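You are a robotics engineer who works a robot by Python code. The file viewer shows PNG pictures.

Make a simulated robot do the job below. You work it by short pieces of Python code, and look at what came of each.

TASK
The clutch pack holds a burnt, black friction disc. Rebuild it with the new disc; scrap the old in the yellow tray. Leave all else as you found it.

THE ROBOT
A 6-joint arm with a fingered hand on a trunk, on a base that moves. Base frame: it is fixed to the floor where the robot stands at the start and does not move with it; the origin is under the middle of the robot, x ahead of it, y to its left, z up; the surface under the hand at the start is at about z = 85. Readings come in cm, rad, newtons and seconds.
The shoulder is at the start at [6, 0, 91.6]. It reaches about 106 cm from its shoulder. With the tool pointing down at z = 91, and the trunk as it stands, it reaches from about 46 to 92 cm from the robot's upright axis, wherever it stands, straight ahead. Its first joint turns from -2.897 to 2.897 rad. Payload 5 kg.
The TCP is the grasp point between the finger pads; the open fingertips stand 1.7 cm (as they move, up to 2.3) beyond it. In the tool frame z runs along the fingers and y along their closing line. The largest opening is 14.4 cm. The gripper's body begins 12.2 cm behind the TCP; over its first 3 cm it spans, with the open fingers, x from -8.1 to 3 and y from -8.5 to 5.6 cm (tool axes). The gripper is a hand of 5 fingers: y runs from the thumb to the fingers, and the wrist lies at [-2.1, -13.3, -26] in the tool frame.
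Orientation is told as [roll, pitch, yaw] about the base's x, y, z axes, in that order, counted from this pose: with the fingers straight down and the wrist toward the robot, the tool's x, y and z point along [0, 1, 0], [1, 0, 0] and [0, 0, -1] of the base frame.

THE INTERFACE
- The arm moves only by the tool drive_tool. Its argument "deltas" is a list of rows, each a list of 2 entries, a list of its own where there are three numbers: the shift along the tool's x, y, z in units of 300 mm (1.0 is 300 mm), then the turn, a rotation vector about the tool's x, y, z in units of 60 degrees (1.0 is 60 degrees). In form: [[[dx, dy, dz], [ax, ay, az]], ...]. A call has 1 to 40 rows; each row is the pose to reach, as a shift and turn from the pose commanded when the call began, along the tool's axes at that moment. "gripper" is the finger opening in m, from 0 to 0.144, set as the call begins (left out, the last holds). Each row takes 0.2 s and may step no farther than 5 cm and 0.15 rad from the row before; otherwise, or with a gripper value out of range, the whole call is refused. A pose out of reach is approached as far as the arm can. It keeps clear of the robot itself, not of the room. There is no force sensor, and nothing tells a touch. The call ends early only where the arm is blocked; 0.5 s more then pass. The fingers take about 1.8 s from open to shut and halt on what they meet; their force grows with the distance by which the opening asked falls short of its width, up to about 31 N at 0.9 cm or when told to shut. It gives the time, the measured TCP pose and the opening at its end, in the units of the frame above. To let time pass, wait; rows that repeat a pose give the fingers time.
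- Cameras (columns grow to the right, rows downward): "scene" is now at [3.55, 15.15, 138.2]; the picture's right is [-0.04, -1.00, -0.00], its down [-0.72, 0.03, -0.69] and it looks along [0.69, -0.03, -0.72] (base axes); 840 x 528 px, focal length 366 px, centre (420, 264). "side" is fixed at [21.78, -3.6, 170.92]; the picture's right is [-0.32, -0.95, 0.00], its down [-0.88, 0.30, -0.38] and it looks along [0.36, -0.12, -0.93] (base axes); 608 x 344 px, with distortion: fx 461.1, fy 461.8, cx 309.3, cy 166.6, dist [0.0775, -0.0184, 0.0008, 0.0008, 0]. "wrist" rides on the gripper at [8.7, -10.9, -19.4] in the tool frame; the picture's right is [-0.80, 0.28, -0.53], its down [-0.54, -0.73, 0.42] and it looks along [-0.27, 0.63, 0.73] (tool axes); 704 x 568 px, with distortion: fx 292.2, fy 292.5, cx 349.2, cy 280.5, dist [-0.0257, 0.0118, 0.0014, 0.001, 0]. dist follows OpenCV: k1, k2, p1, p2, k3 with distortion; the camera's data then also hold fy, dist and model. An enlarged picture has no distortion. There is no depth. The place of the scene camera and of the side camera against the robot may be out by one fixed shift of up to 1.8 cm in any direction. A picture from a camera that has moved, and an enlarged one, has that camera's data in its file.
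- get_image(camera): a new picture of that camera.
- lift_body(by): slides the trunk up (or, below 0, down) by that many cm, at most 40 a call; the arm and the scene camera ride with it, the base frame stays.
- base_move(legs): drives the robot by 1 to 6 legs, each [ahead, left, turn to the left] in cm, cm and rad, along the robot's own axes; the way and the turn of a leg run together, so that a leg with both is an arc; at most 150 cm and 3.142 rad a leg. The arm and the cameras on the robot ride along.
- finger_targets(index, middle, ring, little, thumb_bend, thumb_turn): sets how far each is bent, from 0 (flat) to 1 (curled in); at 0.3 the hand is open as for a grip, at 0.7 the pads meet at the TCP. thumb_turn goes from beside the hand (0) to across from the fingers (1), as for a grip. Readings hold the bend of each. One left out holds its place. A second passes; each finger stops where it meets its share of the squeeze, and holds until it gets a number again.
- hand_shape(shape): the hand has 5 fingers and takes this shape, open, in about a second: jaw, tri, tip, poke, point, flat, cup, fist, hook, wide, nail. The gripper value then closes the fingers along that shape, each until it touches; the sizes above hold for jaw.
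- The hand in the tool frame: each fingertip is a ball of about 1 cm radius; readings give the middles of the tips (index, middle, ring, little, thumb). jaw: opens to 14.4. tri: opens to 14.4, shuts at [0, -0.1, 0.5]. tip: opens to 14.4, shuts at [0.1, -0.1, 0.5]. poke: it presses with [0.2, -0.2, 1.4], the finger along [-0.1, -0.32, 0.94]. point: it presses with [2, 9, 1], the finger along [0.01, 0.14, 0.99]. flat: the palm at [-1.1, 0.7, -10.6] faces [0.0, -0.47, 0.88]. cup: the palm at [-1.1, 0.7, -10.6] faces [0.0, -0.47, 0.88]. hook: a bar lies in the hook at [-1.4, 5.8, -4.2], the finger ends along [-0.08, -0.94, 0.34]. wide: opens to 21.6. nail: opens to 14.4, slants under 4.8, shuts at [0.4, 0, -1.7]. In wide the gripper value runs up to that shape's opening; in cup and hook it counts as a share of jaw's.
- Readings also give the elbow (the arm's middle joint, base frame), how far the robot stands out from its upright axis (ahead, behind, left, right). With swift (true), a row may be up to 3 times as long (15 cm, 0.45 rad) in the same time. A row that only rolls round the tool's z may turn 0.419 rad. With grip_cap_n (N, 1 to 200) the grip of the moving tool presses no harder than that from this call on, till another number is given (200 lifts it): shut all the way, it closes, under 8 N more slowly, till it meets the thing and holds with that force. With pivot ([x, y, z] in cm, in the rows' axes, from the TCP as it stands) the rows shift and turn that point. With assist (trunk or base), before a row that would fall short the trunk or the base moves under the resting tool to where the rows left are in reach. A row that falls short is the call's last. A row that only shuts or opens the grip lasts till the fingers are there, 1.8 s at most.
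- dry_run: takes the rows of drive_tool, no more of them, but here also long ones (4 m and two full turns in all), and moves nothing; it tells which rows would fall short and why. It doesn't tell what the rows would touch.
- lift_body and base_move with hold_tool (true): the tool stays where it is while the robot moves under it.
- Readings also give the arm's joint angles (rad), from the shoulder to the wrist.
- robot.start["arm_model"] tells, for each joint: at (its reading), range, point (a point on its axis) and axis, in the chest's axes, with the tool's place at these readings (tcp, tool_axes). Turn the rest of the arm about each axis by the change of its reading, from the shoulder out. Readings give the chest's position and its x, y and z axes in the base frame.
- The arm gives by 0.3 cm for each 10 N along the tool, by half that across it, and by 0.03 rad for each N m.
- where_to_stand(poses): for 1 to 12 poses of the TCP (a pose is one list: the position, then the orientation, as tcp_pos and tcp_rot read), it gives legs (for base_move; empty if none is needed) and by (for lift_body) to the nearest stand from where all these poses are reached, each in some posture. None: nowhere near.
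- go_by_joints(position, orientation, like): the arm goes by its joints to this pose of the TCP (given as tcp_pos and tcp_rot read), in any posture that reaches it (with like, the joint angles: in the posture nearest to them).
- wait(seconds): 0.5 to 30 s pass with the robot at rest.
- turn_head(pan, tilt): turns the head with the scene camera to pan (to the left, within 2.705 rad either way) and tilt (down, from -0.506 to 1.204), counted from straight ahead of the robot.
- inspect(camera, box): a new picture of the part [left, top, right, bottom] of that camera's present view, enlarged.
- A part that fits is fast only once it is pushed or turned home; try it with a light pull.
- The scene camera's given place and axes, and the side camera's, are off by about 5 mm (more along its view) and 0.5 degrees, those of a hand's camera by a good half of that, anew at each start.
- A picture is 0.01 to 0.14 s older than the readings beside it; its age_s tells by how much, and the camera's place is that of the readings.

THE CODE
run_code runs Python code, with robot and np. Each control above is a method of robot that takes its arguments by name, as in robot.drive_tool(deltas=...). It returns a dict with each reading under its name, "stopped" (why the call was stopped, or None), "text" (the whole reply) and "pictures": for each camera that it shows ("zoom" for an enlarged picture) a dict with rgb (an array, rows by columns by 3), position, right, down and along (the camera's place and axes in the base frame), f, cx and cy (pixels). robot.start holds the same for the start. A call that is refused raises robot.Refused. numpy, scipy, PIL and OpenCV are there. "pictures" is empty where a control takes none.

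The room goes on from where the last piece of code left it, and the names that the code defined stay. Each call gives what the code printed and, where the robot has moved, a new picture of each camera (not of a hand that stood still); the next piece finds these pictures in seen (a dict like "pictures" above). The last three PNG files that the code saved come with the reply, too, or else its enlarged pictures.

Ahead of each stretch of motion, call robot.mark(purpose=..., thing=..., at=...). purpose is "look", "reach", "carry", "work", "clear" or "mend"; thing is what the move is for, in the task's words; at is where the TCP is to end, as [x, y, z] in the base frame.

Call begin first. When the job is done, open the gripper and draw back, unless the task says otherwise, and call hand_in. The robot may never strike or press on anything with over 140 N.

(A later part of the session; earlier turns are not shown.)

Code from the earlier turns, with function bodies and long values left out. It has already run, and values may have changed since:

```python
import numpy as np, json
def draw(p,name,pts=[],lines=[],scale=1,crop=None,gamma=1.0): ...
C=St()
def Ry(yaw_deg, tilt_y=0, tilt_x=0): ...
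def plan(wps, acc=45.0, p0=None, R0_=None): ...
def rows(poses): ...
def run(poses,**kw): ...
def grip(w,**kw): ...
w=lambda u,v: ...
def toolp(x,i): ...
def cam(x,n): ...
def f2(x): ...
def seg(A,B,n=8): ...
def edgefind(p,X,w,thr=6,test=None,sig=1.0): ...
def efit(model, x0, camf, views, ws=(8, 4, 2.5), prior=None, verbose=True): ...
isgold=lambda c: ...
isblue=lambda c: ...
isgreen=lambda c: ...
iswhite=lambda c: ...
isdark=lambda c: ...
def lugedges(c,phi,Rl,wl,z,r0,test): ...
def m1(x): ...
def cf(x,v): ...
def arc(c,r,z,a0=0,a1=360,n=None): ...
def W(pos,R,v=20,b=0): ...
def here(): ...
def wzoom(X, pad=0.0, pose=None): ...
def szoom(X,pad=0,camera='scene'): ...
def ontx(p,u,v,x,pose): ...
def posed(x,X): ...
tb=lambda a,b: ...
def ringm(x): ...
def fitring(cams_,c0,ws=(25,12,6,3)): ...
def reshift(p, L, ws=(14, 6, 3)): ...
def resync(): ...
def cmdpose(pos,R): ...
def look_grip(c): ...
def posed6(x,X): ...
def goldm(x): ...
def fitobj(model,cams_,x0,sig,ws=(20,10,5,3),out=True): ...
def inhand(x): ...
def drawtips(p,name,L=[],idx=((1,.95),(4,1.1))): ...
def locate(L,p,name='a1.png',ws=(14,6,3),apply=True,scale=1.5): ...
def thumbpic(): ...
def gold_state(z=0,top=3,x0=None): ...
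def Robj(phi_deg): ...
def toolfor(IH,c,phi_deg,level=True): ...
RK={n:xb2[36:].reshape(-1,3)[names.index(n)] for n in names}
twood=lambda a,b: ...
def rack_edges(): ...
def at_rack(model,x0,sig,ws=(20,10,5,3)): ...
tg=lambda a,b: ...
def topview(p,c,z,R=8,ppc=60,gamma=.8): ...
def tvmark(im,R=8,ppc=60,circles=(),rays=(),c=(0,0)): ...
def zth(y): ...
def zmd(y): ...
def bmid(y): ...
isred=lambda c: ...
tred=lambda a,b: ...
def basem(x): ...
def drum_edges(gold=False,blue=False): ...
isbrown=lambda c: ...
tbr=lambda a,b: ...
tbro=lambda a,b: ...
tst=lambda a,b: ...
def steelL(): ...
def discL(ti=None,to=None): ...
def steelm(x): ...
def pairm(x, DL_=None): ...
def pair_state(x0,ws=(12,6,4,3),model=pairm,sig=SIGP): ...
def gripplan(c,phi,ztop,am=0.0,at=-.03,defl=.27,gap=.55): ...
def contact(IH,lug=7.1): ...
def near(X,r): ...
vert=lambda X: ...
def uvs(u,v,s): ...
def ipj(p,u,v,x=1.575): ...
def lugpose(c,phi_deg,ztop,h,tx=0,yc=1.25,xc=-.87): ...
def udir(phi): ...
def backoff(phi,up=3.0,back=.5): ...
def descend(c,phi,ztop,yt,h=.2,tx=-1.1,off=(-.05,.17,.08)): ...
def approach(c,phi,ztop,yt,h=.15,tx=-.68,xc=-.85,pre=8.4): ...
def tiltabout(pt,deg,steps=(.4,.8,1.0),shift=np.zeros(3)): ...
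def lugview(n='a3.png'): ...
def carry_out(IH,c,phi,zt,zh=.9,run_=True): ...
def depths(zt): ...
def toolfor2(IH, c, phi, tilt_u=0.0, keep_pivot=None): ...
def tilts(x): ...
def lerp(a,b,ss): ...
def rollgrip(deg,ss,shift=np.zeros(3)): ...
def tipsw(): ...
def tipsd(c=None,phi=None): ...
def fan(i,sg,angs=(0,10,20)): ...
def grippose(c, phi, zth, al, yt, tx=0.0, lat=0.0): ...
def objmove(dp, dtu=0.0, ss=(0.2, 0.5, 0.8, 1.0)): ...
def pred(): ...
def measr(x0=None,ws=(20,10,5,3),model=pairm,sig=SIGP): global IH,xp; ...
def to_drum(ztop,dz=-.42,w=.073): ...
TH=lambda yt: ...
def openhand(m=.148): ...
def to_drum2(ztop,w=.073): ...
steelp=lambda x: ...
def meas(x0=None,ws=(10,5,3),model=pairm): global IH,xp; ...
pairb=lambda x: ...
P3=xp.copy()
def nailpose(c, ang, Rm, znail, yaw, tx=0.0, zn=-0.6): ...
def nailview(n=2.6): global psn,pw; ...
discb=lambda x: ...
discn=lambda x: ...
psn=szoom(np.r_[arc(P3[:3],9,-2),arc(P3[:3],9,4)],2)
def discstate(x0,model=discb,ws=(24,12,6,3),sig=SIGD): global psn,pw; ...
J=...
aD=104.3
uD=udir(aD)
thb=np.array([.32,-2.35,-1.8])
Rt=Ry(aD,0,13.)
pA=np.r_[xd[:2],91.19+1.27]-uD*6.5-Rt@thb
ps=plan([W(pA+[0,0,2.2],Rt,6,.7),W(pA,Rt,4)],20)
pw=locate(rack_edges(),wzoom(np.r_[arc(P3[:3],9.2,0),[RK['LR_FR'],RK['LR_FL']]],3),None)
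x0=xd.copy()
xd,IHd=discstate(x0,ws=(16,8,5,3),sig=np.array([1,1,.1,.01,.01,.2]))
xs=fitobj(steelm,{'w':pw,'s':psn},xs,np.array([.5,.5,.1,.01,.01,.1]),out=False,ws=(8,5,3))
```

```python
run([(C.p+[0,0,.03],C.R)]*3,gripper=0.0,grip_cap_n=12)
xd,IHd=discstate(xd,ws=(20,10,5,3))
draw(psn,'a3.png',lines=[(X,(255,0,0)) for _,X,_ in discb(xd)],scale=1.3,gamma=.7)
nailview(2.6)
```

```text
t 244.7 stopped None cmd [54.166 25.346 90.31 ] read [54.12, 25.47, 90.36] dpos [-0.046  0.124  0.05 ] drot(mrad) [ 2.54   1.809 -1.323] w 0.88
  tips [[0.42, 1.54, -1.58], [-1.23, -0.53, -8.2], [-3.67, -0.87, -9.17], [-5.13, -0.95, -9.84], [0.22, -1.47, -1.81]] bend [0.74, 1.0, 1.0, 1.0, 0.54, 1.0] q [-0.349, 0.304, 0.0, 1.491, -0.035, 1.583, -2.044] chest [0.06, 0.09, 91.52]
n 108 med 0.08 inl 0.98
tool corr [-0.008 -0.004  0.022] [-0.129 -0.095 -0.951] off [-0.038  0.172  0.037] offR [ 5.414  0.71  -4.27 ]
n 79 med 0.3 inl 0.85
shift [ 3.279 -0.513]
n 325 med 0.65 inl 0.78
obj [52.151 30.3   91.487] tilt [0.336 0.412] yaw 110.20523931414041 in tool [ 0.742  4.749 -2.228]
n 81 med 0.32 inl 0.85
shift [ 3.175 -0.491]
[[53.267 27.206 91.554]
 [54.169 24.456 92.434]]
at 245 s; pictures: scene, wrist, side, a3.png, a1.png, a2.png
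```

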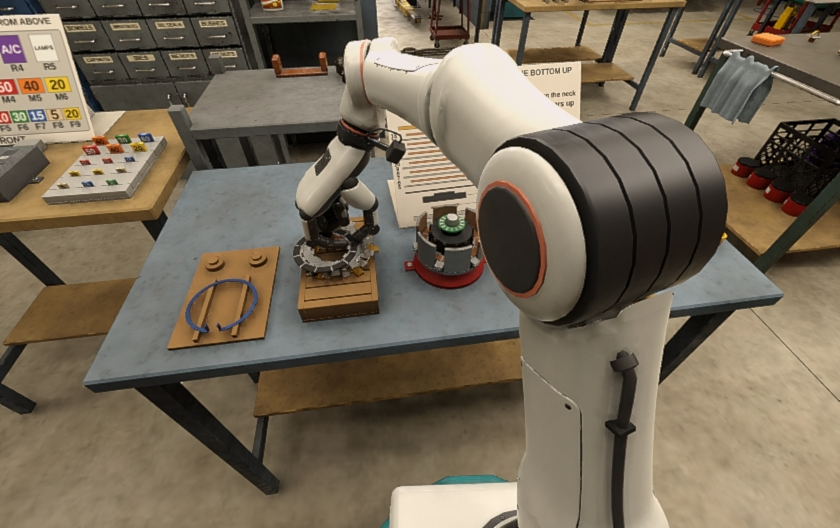

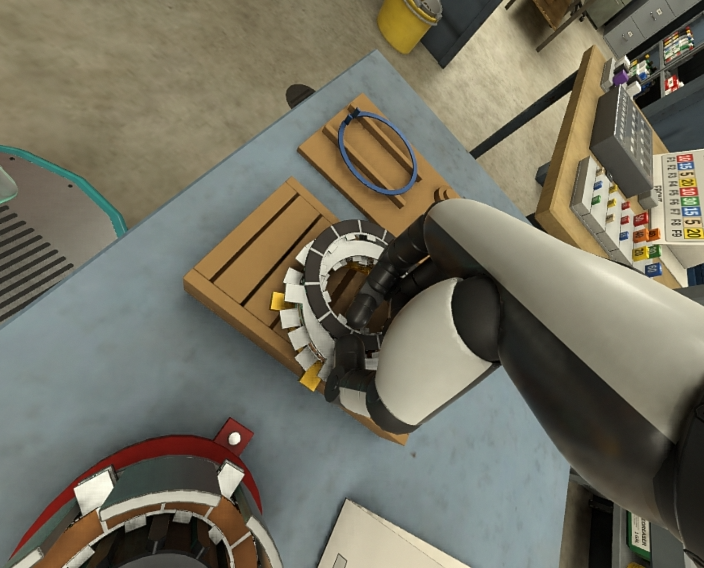

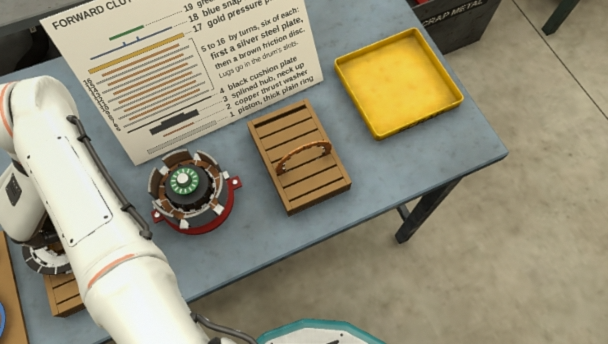

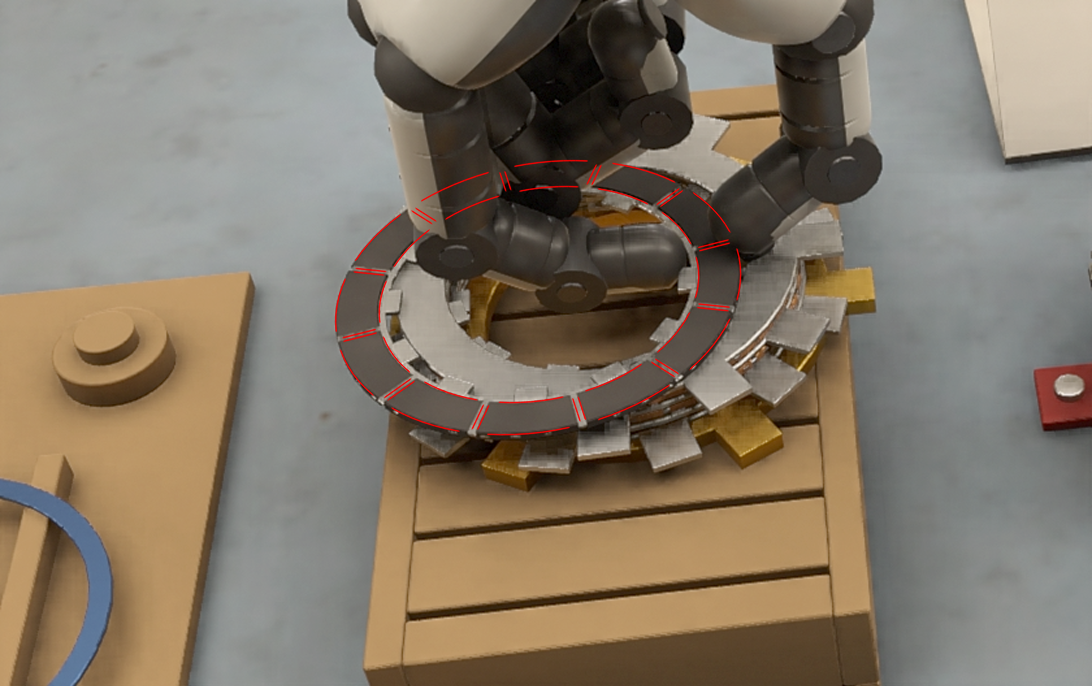

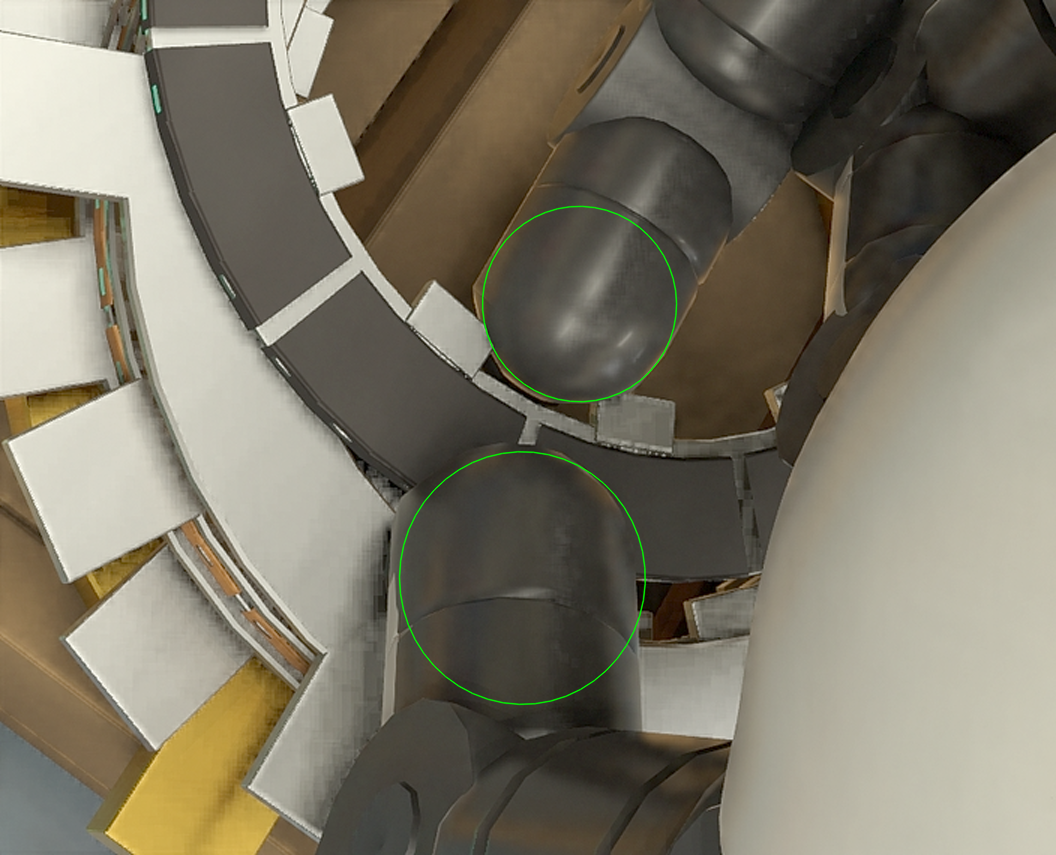

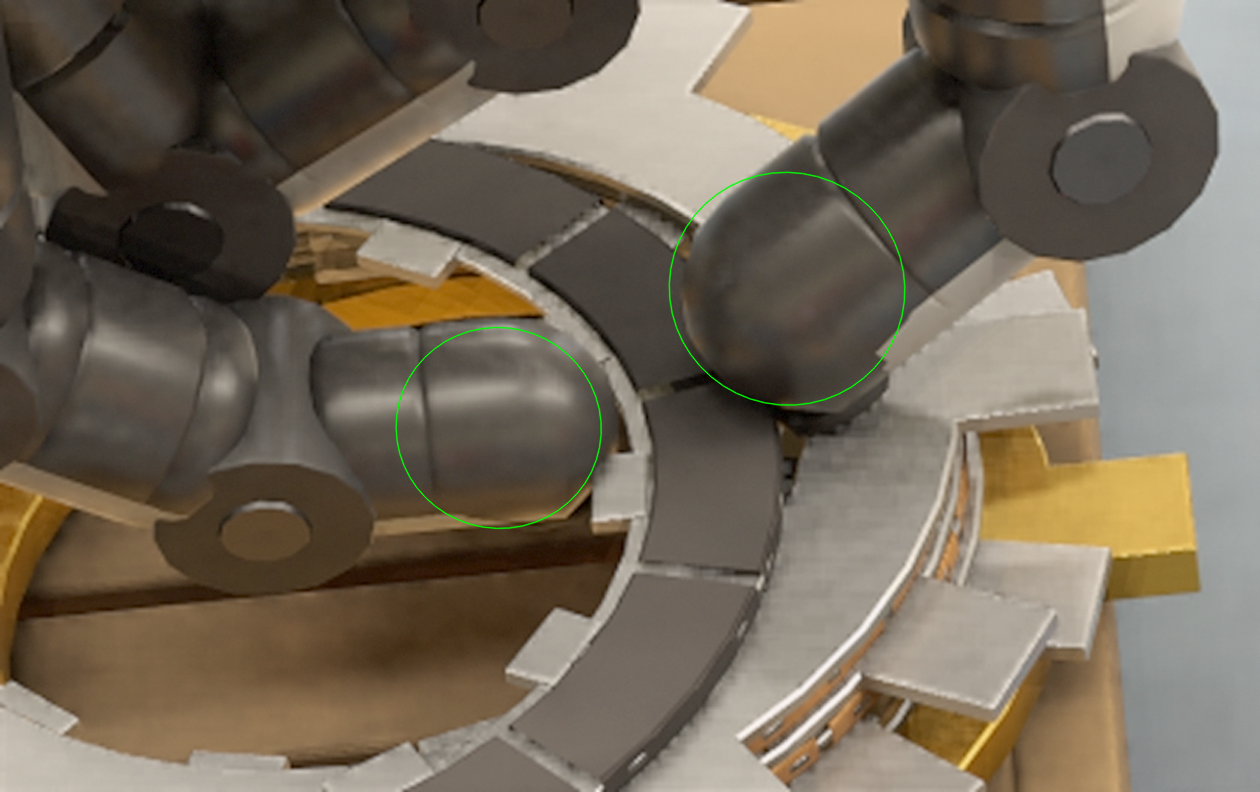

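```python
robot.mark(purpose='carry',thing='burnt friction disc',at=list(map(float,C.p+[0,0,1.2])))
run([(C.p+[0,0,z],C.R) for z in(.2,.6,1.0,1.2)])
x0=xd.copy();x0[2]+=1.0
xd,IHd=discstate(x0,ws=(30,20,10,5,3))
draw(psn,'a3.png',lines=[(X,(255,0,0)) for _,X,_ in discb(xd)],scale=1.3,gamma=.7)
nailview(2.6)
```

```text
t 245.8 stopped None cmd [54.166 25.346 91.51 ] read [54.14, 25.47, 91.64] dpos [-0.026  0.124  0.13 ] drot(mrad) [ 2.54   1.809 -1.323] w 0.85
  tips [[0.52, 1.37, -1.58], [-1.21, -0.28, -8.16], [-3.65, -0.72, -9.2], [-5.18, -0.8, -9.91], [0.22, -1.47, -1.81]] bend [0.74, 1.0, 1.0, 1.0, 0.54, 1.0] q [-0.349, 0.298, 0.0, 1.47, -0.049, 1.613, -2.044] chest [0.07, 0.09, 91.52]
n 109 med 0.06 inl 1.0
tool corr [-0.041  0.019 -0.023] [-0.251 -0.241 -0.636] off [-0.08   0.191  0.014] offR [ 5.292  0.565 -3.955]
n 82 med 0.31 inl 0.85
shift [ 3.252 -0.38 ]
n 346 med 0.63 inl 0.82
obj [52.144 30.316 92.022] tilt [-5.007 -3.89 ] yaw 110.07014372018423 in tool [ 0.708  4.878 -1.6  ]
n 81 med 0.32 inl 0.85
shift [ 3.192 -0.393]
[[53.168 27.039 92.767]
 [54.127 24.474 93.61 ]]
at 246 s; pictures: scene, wrist, side, a3.png, a1.png, a2.png
```

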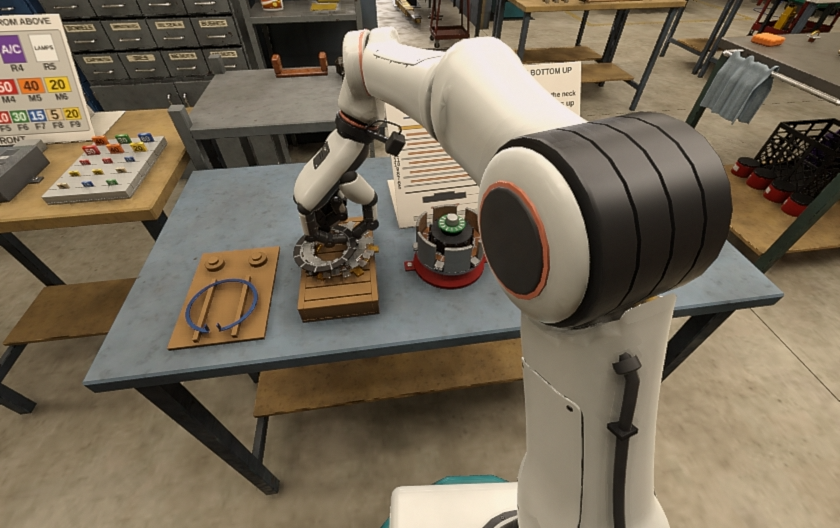

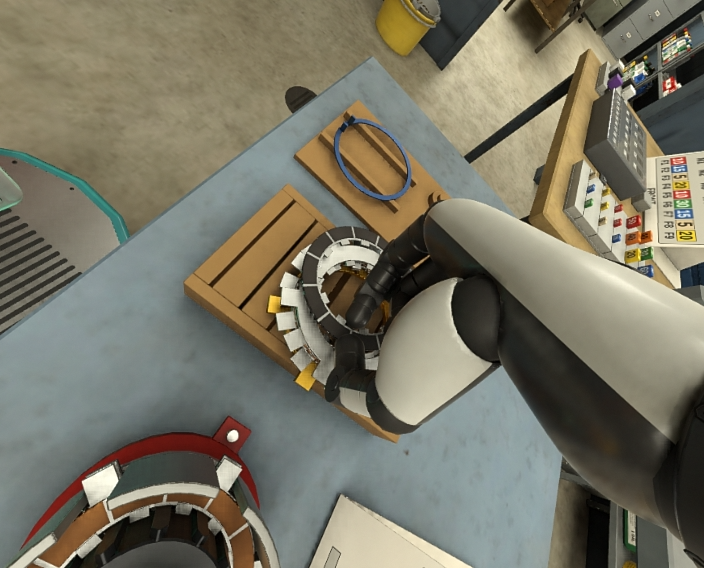

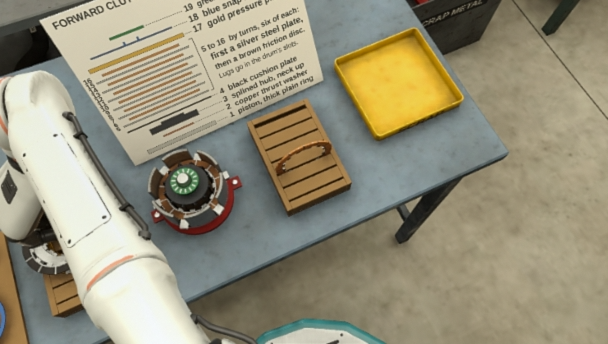

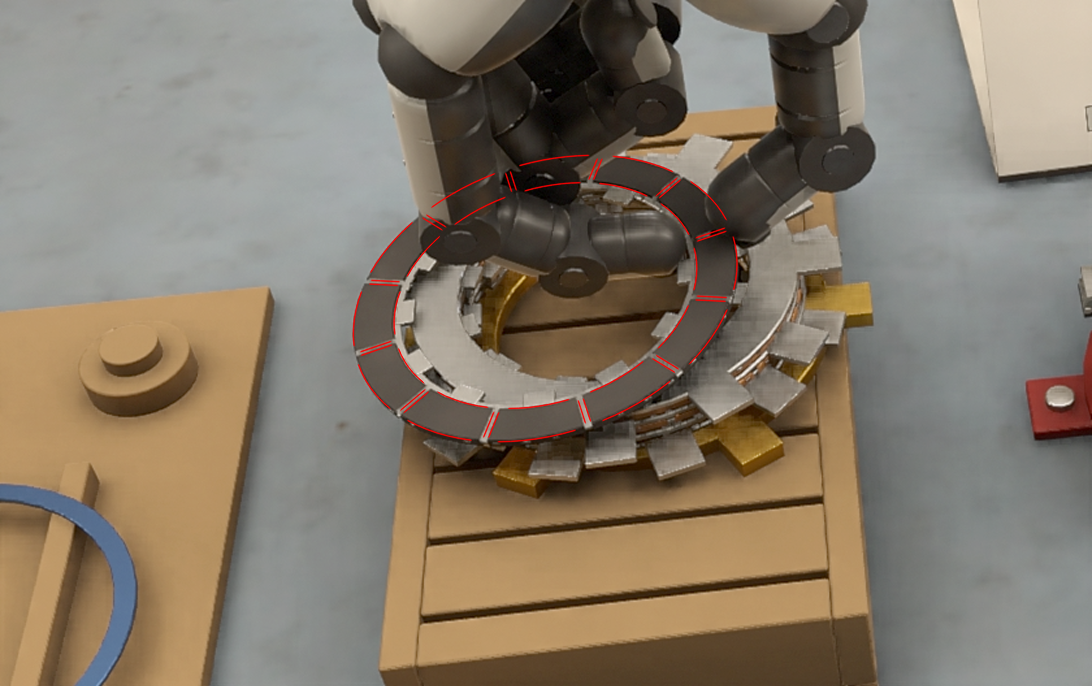

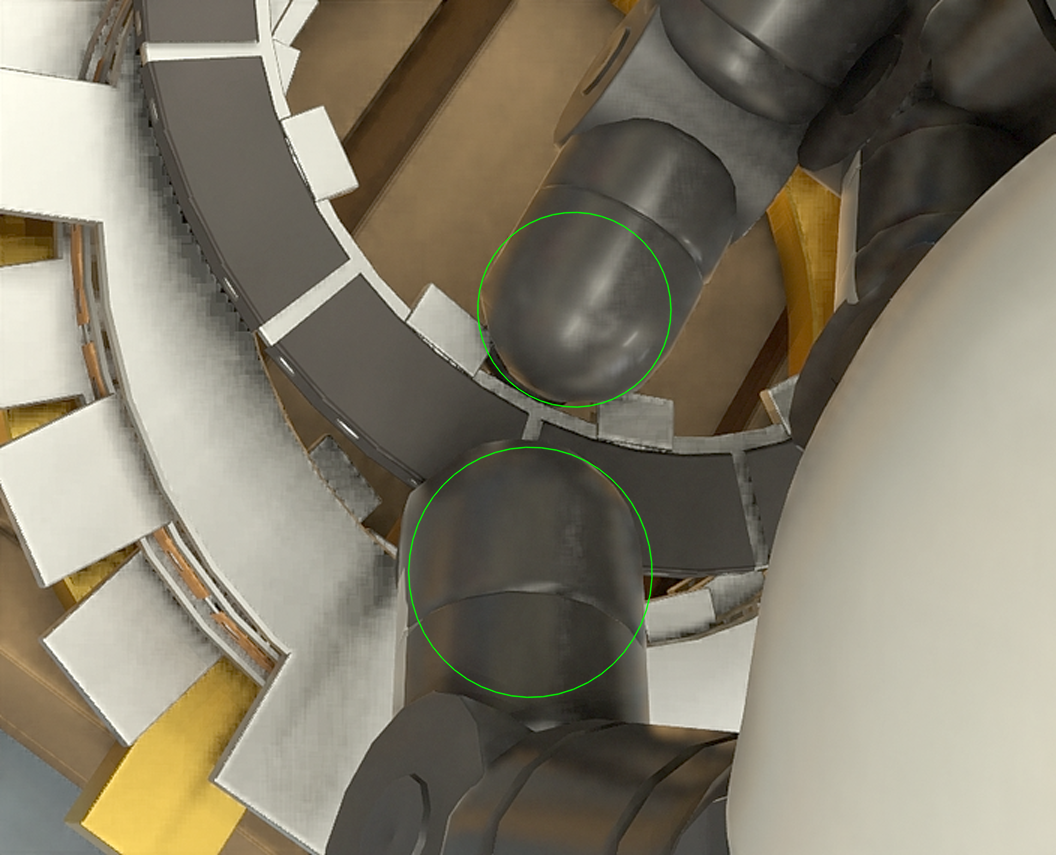

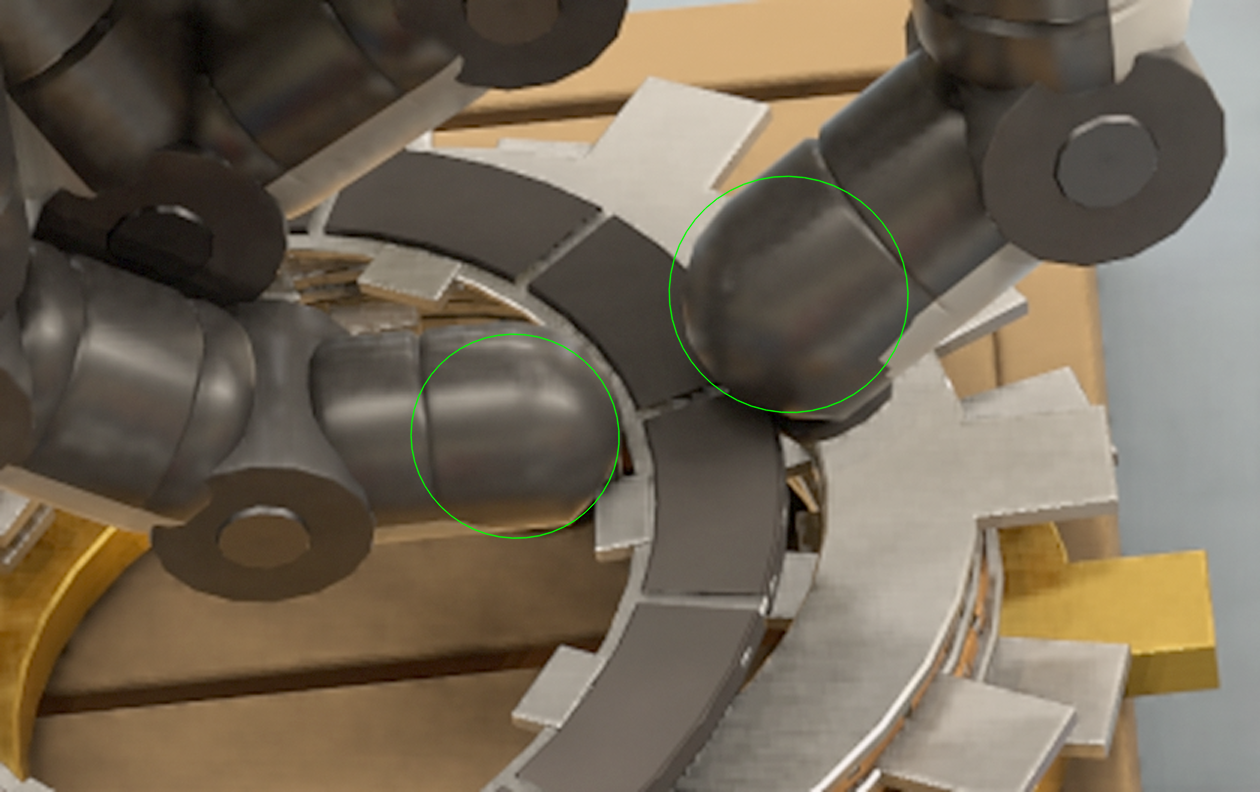

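```python
robot.mark(purpose='mend',thing='burnt friction disc',at=list(map(float,C.p+[0,0,-1.2]+uD*.4)))
run([(C.p+np.array([0,0,-1.2*s])+uD*.45*min(1,1.5*s),C.R) for s in(.25,.6,.88,1.)])
grip(2.7)
x0=xd.copy();x0[:3]+=uD*.4;x0[2]=91.49;x0[3:5]=0
xd,IHd=discstate(x0,ws=(16,8,5,3),sig=np.array([1,1,.1,.01,.01,.2]))
xs=fitobj(steelm,{'w':pw,'s':psn},xs,np.array([.5,.5,.1,.01,.01,.1]),out=False,ws=(8,5,3));print(xs,np.degrees(xs[5]))
draw(psn,'a3.png',lines=[(X,(255,0,0)) for _,X,_ in discb(xd)+steelm(xs)],scale=1.3,gamma=.7)
print(tipsw()[[0,4]])
```

```text
t 246.8 stopped None cmd [54.055 25.782 90.31 ] read [53.99, 25.9, 90.6] dpos [-0.065  0.118  0.29 ] drot(mrad) [ 2.54   1.809 -1.323] w 0.78
  tips [[0.5, 1.26, -1.72], [-1.21, -0.28, -8.16], [-3.65, -0.72, -9.2], [-5.18, -0.8, -9.91], [0.42, -1.56, -1.65]] bend [0.74, 1.0, 1.0, 1.0, 0.53, 1.0] q [-0.358, 0.305, 0.0, 1.489, -0.033, 1.581, -2.035] chest [0.07, 0.09, 91.52]
t 248.5 stopped None cmd [54.055 25.782 90.31 ] read [53.87, 25.94, 90.44] dpos [-0.185  0.158  0.13 ] drot(mrad) [ 2.54   1.809 -1.323] w 2.75
  tips [[0.34, 2.41, -1.58], [-1.23, -0.54, -6.68], [-3.53, -0.96, -7.88], [-5.16, -1.0, -8.96], [0.33, -2.48, -1.79]] bend [0.72, 0.93, 0.95, 0.97, 0.48, 1.0] q [-0.358, 0.304, 0.0, 1.491, -0.031, 1.578, -2.033] chest [0.07, 0.1, 91.52]
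n 107 med 0.05 inl 0.99
tool corr [ 0.003 -0.026  0.009] [-0.284 -0.302 -0.381] off [-0.077  0.165  0.023] offR [ 5.259  0.505 -3.699]
n 83 med 0.32 inl 0.87
shift [ 3.426 -0.462]
n 329 med 0.75 inl 0.74
obj [51.909 30.616 91.492] tilt [0.604 0.357] yaw 110.50201212405739 in tool [ 0.857  4.66  -2.229]
n 116 med 0.39 inl 0.85
[53.457 28.873 91.166 -0.007 -0.003  1.717] 98.37363926449767
[[52.985 28.477 91.349]
 [54.156 23.898 92.62 ]]
at 249 s; pictures: scene, wrist, side, a1.png, a2.png, a3.png
```

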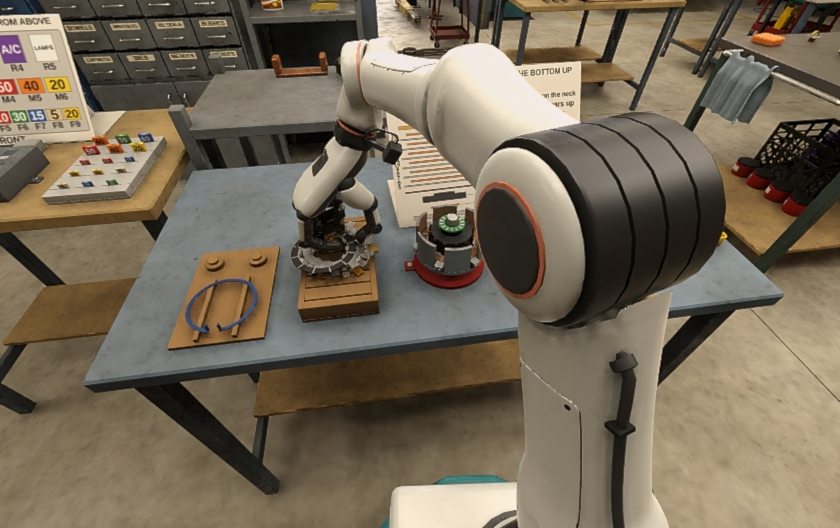

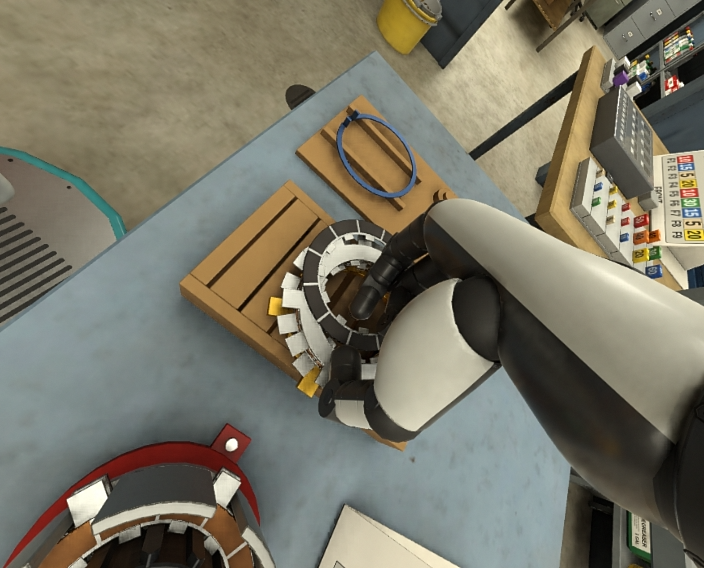

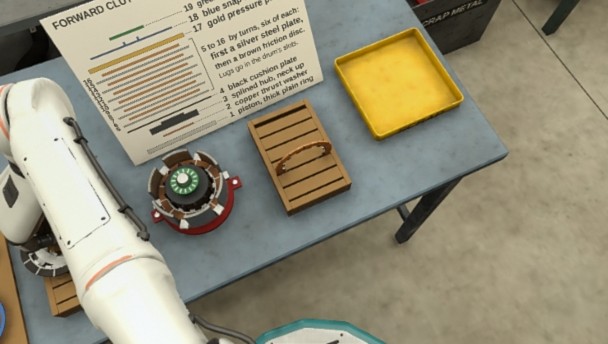

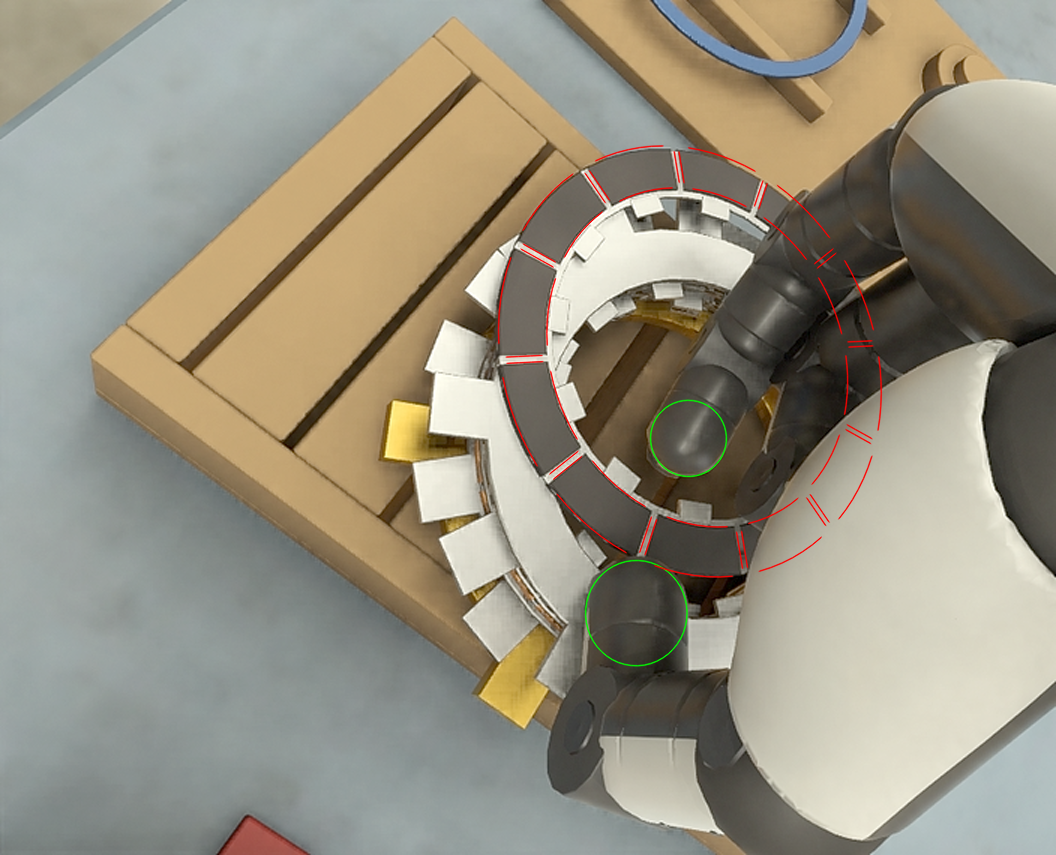

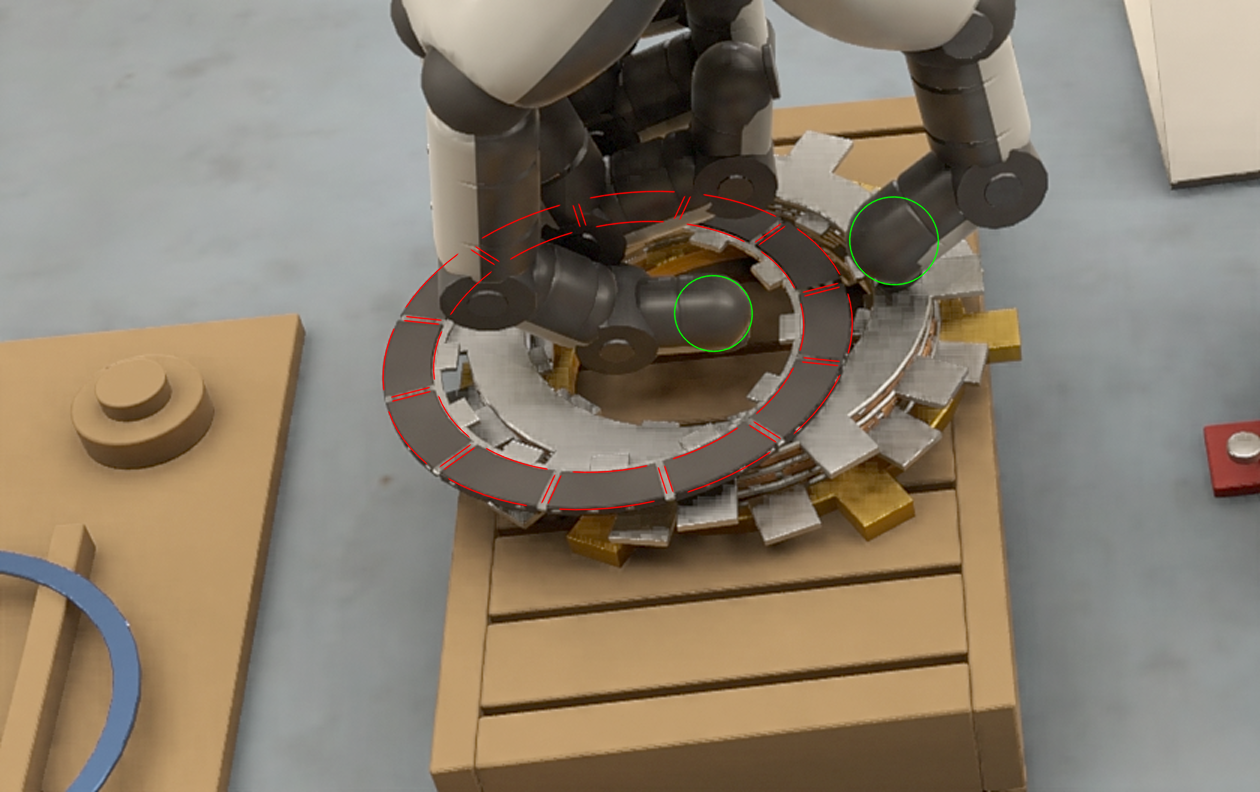

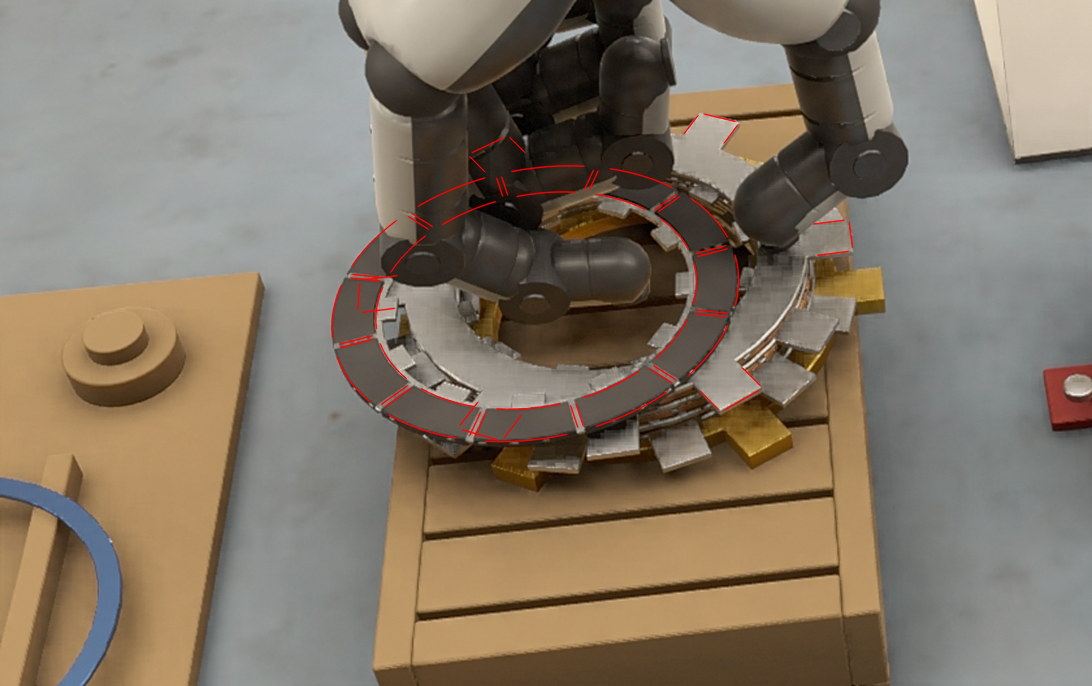

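```python
wD=udir(290.5);tp,tR=here();ib=np.array([.33,3.33,-1.56])
def ipose(R_,z,R=tR,c=xd[:2].copy()): return cmdpose(np.r_[c,z]+wD*R_-R@ib,R)
robot.mark(purpose='reach',thing='burnt friction disc',at=list(map(float,ipose(4.85,90.14)[0])))
a=(C.p.copy(),C.R.copy())
run(lerp(a,ipose(2.55,91.35),(.2,.6,1.)),gripper=.046)
ib=np.array(C.last['fingertips'][0]);print(ib,tipsw()[[0,4]])
if ib[2]<-1.2:
    run([ipose(*q) for q in((2.8,91.05),(3.25,90.55),(3.85,90.2),(4.45,90.14),(4.85,90.14))])
    pw=locate(rack_edges(),wzoom(np.r_[arc(P3[:3],9.2,0),[RK['LR_FR'],RK['LR_FL']]],3),None)
nailview(4)
```

```text
t 249.6 stopped None cmd [54.082 24.664 90.531] read [53.96, 24.76, 90.59] dpos [-0.122  0.096  0.059] drot(mrad) [ 2.54   1.809 -1.323] w 4.19
  tips [[0.19, 3.31, -1.6], [-1.23, -0.54, -6.68], [-3.47, -1.08, -7.89], [-5.2, -1.14, -8.77], [0.19, -3.44, -1.73]] bend [0.68, 0.93, 0.95, 0.96, 0.48, 1.0] q [-0.337, 0.293, 0.0, 1.503, -0.035, 1.587, -2.056] chest [0.07, 0.09, 91.52]
[ 0.19  3.31 -1.6 ] [[52.94  28.251 91.394]
 [54.553 21.893 92.991]]
t 251.0 stopped None cmd [54.75  22.485 89.277] read [54.64, 22.74, 89.39] dpos [-0.11   0.255  0.113] drot(mrad) [ 2.542  1.807 -3.323] w 4.33
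  tips [[0.19, 3.31, -1.6], [-1.23, -0.54, -6.68], [-3.47, -1.08, -7.89], [-5.2, -1.14, -8.77], [0.21, -3.46, -1.74]] bend [0.67, 0.93, 0.95, 0.96, 0.48, 1.0] q [-0.297, 0.297, 0.0, 1.527, -0.028, 1.576, -2.101] chest [0.07, 0.09, 91.51]
n 104 med 0.08 inl 1.0
tool corr [-0.062  0.065  0.003] [-0.005 -0.365  0.601] off [-0.138  0.23   0.026] offR [ 5.54   0.446 -4.718]
n 96 med 0.41 inl 0.79
shift [ 3.025 -0.394]
[[53.549 26.139 90.144]
 [55.14  19.757 91.754]]
at 251 s; pictures: scene, wrist, side, a1.png, a2.png
```

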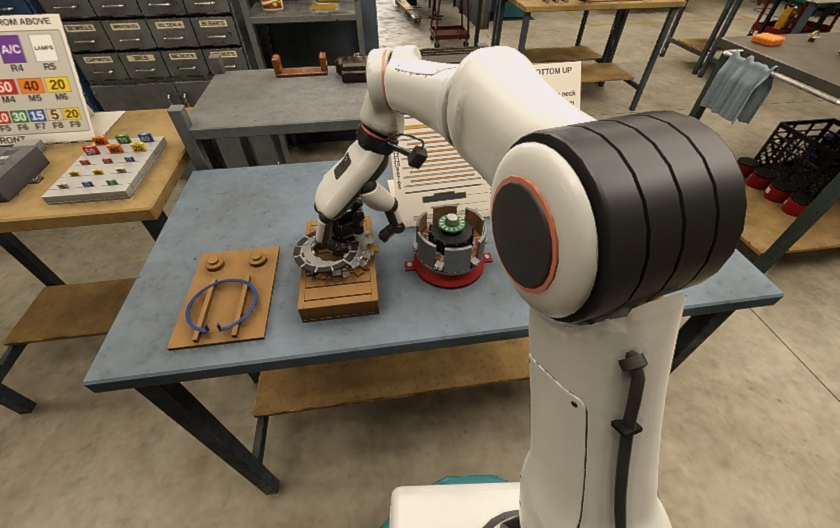

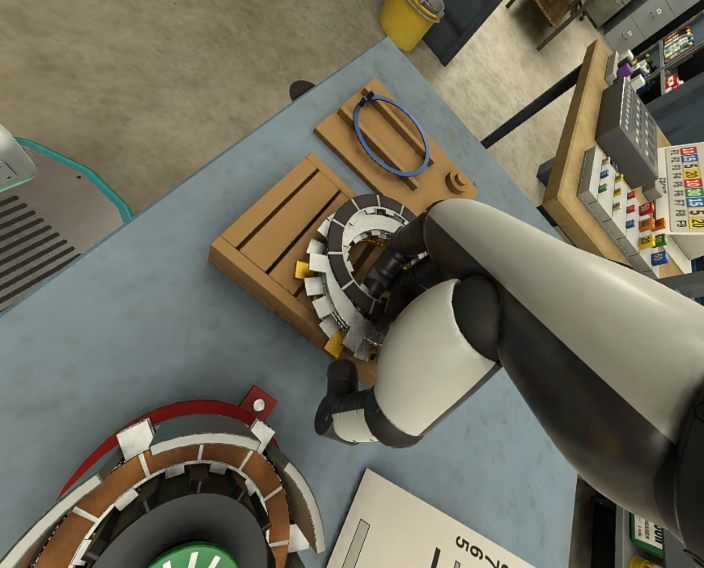

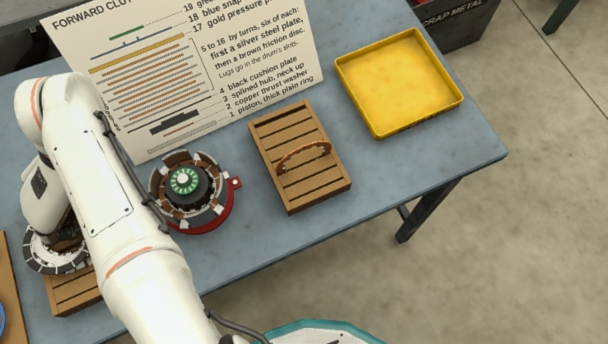

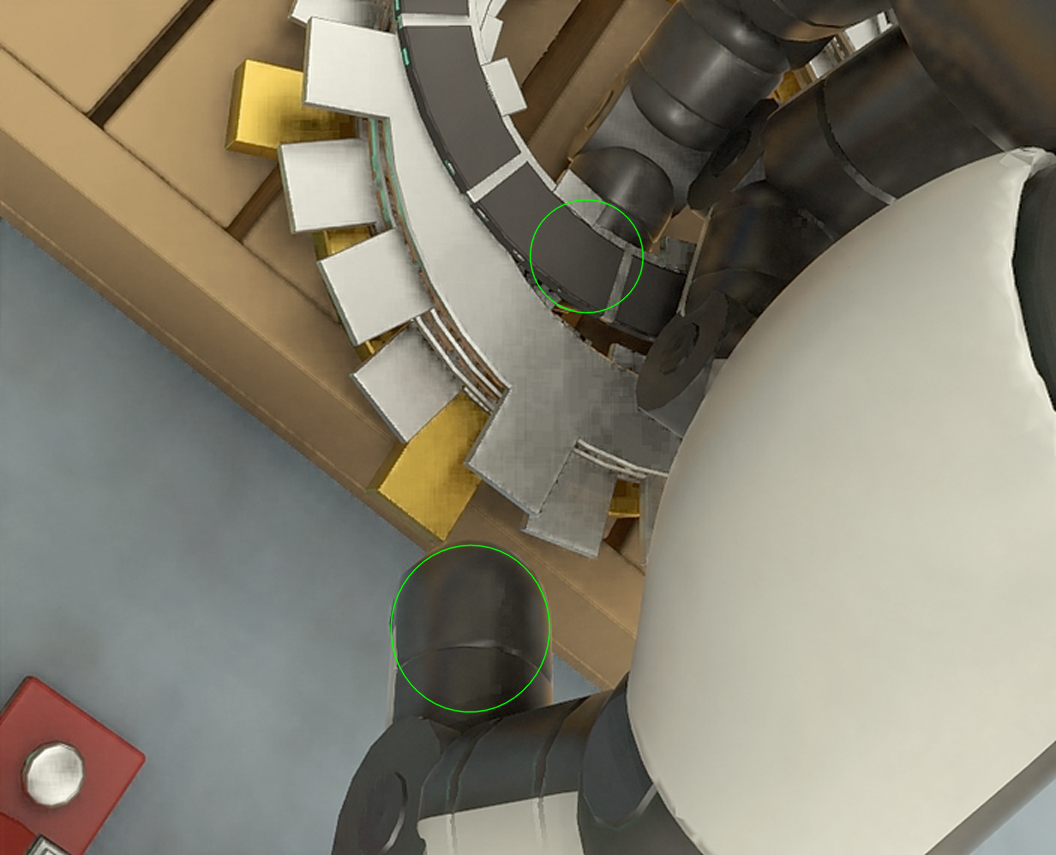

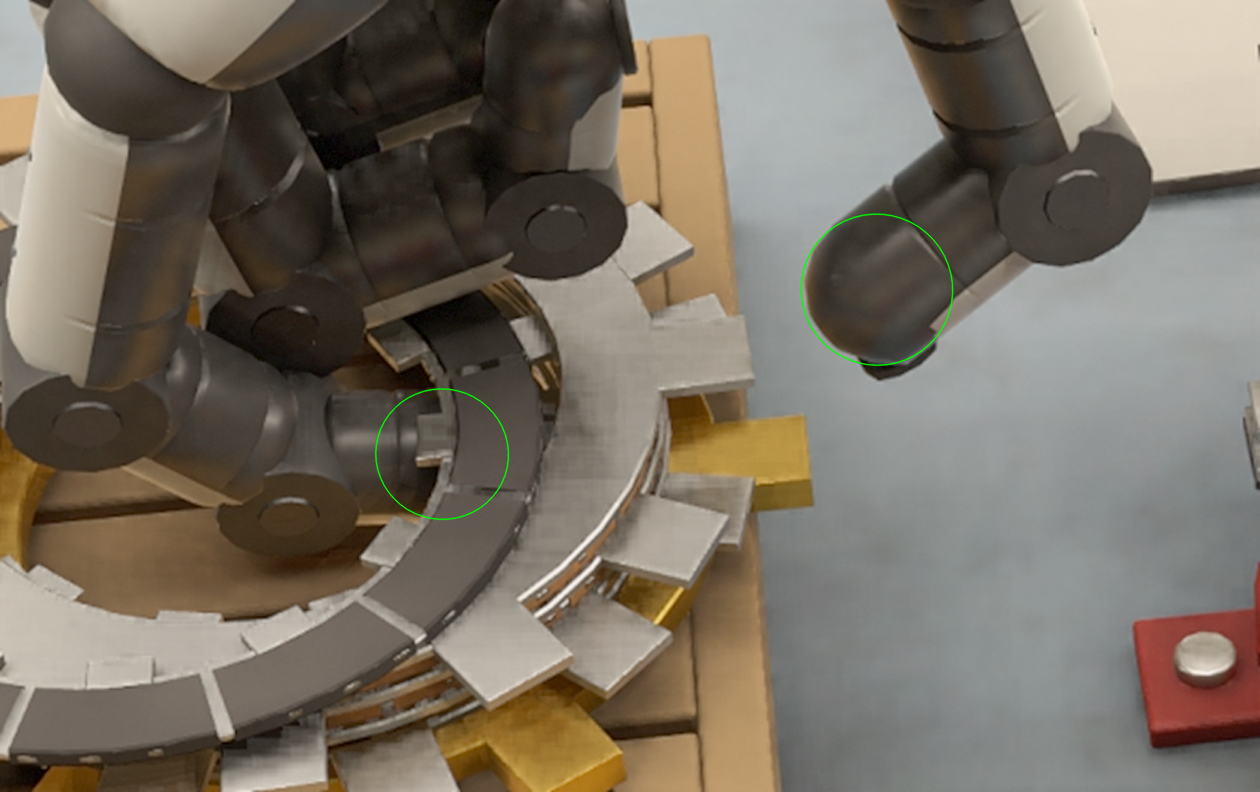

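```python
robot.mark(purpose='work',thing='burnt friction disc',at=list(map(float,ipose(6.2,92.75)[0])))
run([ipose(*q) for q in((4.87,90.45),(4.9,91.1),(4.95,91.8),(5.25,92.45),(5.8,92.7),(6.2,92.75))])
pw=locate(rack_edges(),wzoom(np.r_[arc(P3[:3],9.2,0),[RK['LR_FR'],RK['LR_FL']]],3),None)
nailview(5.5)
```

```text
t 252.5 stopped None cmd [55.284 21.156 91.884] read [55.16, 21.37, 91.89] dpos [-0.124  0.214  0.006] drot(mrad) [ 3.307 -0.136  0.102] w 4.36
  tips [[0.19, 3.31, -1.6], [-1.26, -0.43, -6.61], [-3.47, -1.08, -7.89], [-5.2, -1.14, -8.77], [0.23, -3.47, -1.81]] bend [0.67, 0.93, 0.95, 0.96, 0.48, 1.0] q [-0.272, 0.291, 0.0, 1.471, -0.07, 1.66, -2.133] chest [0.08, 0.08, 91.52]
n 108 med 0.06 inl 1.0
tool corr [ 0.02   0.045 -0.059] [-0.486  0.011 -2.882] off [-0.118  0.276 -0.033] offR [ 5.819 -1.138 -4.779]
n 94 med 0.4 inl 0.8
shift [ 1.43 -0.14]
[[54.099 24.853 92.69 ]
 [55.673 18.473 94.374]]
at 253 s; pictures: scene, wrist, side, a1.png, a2.png
```

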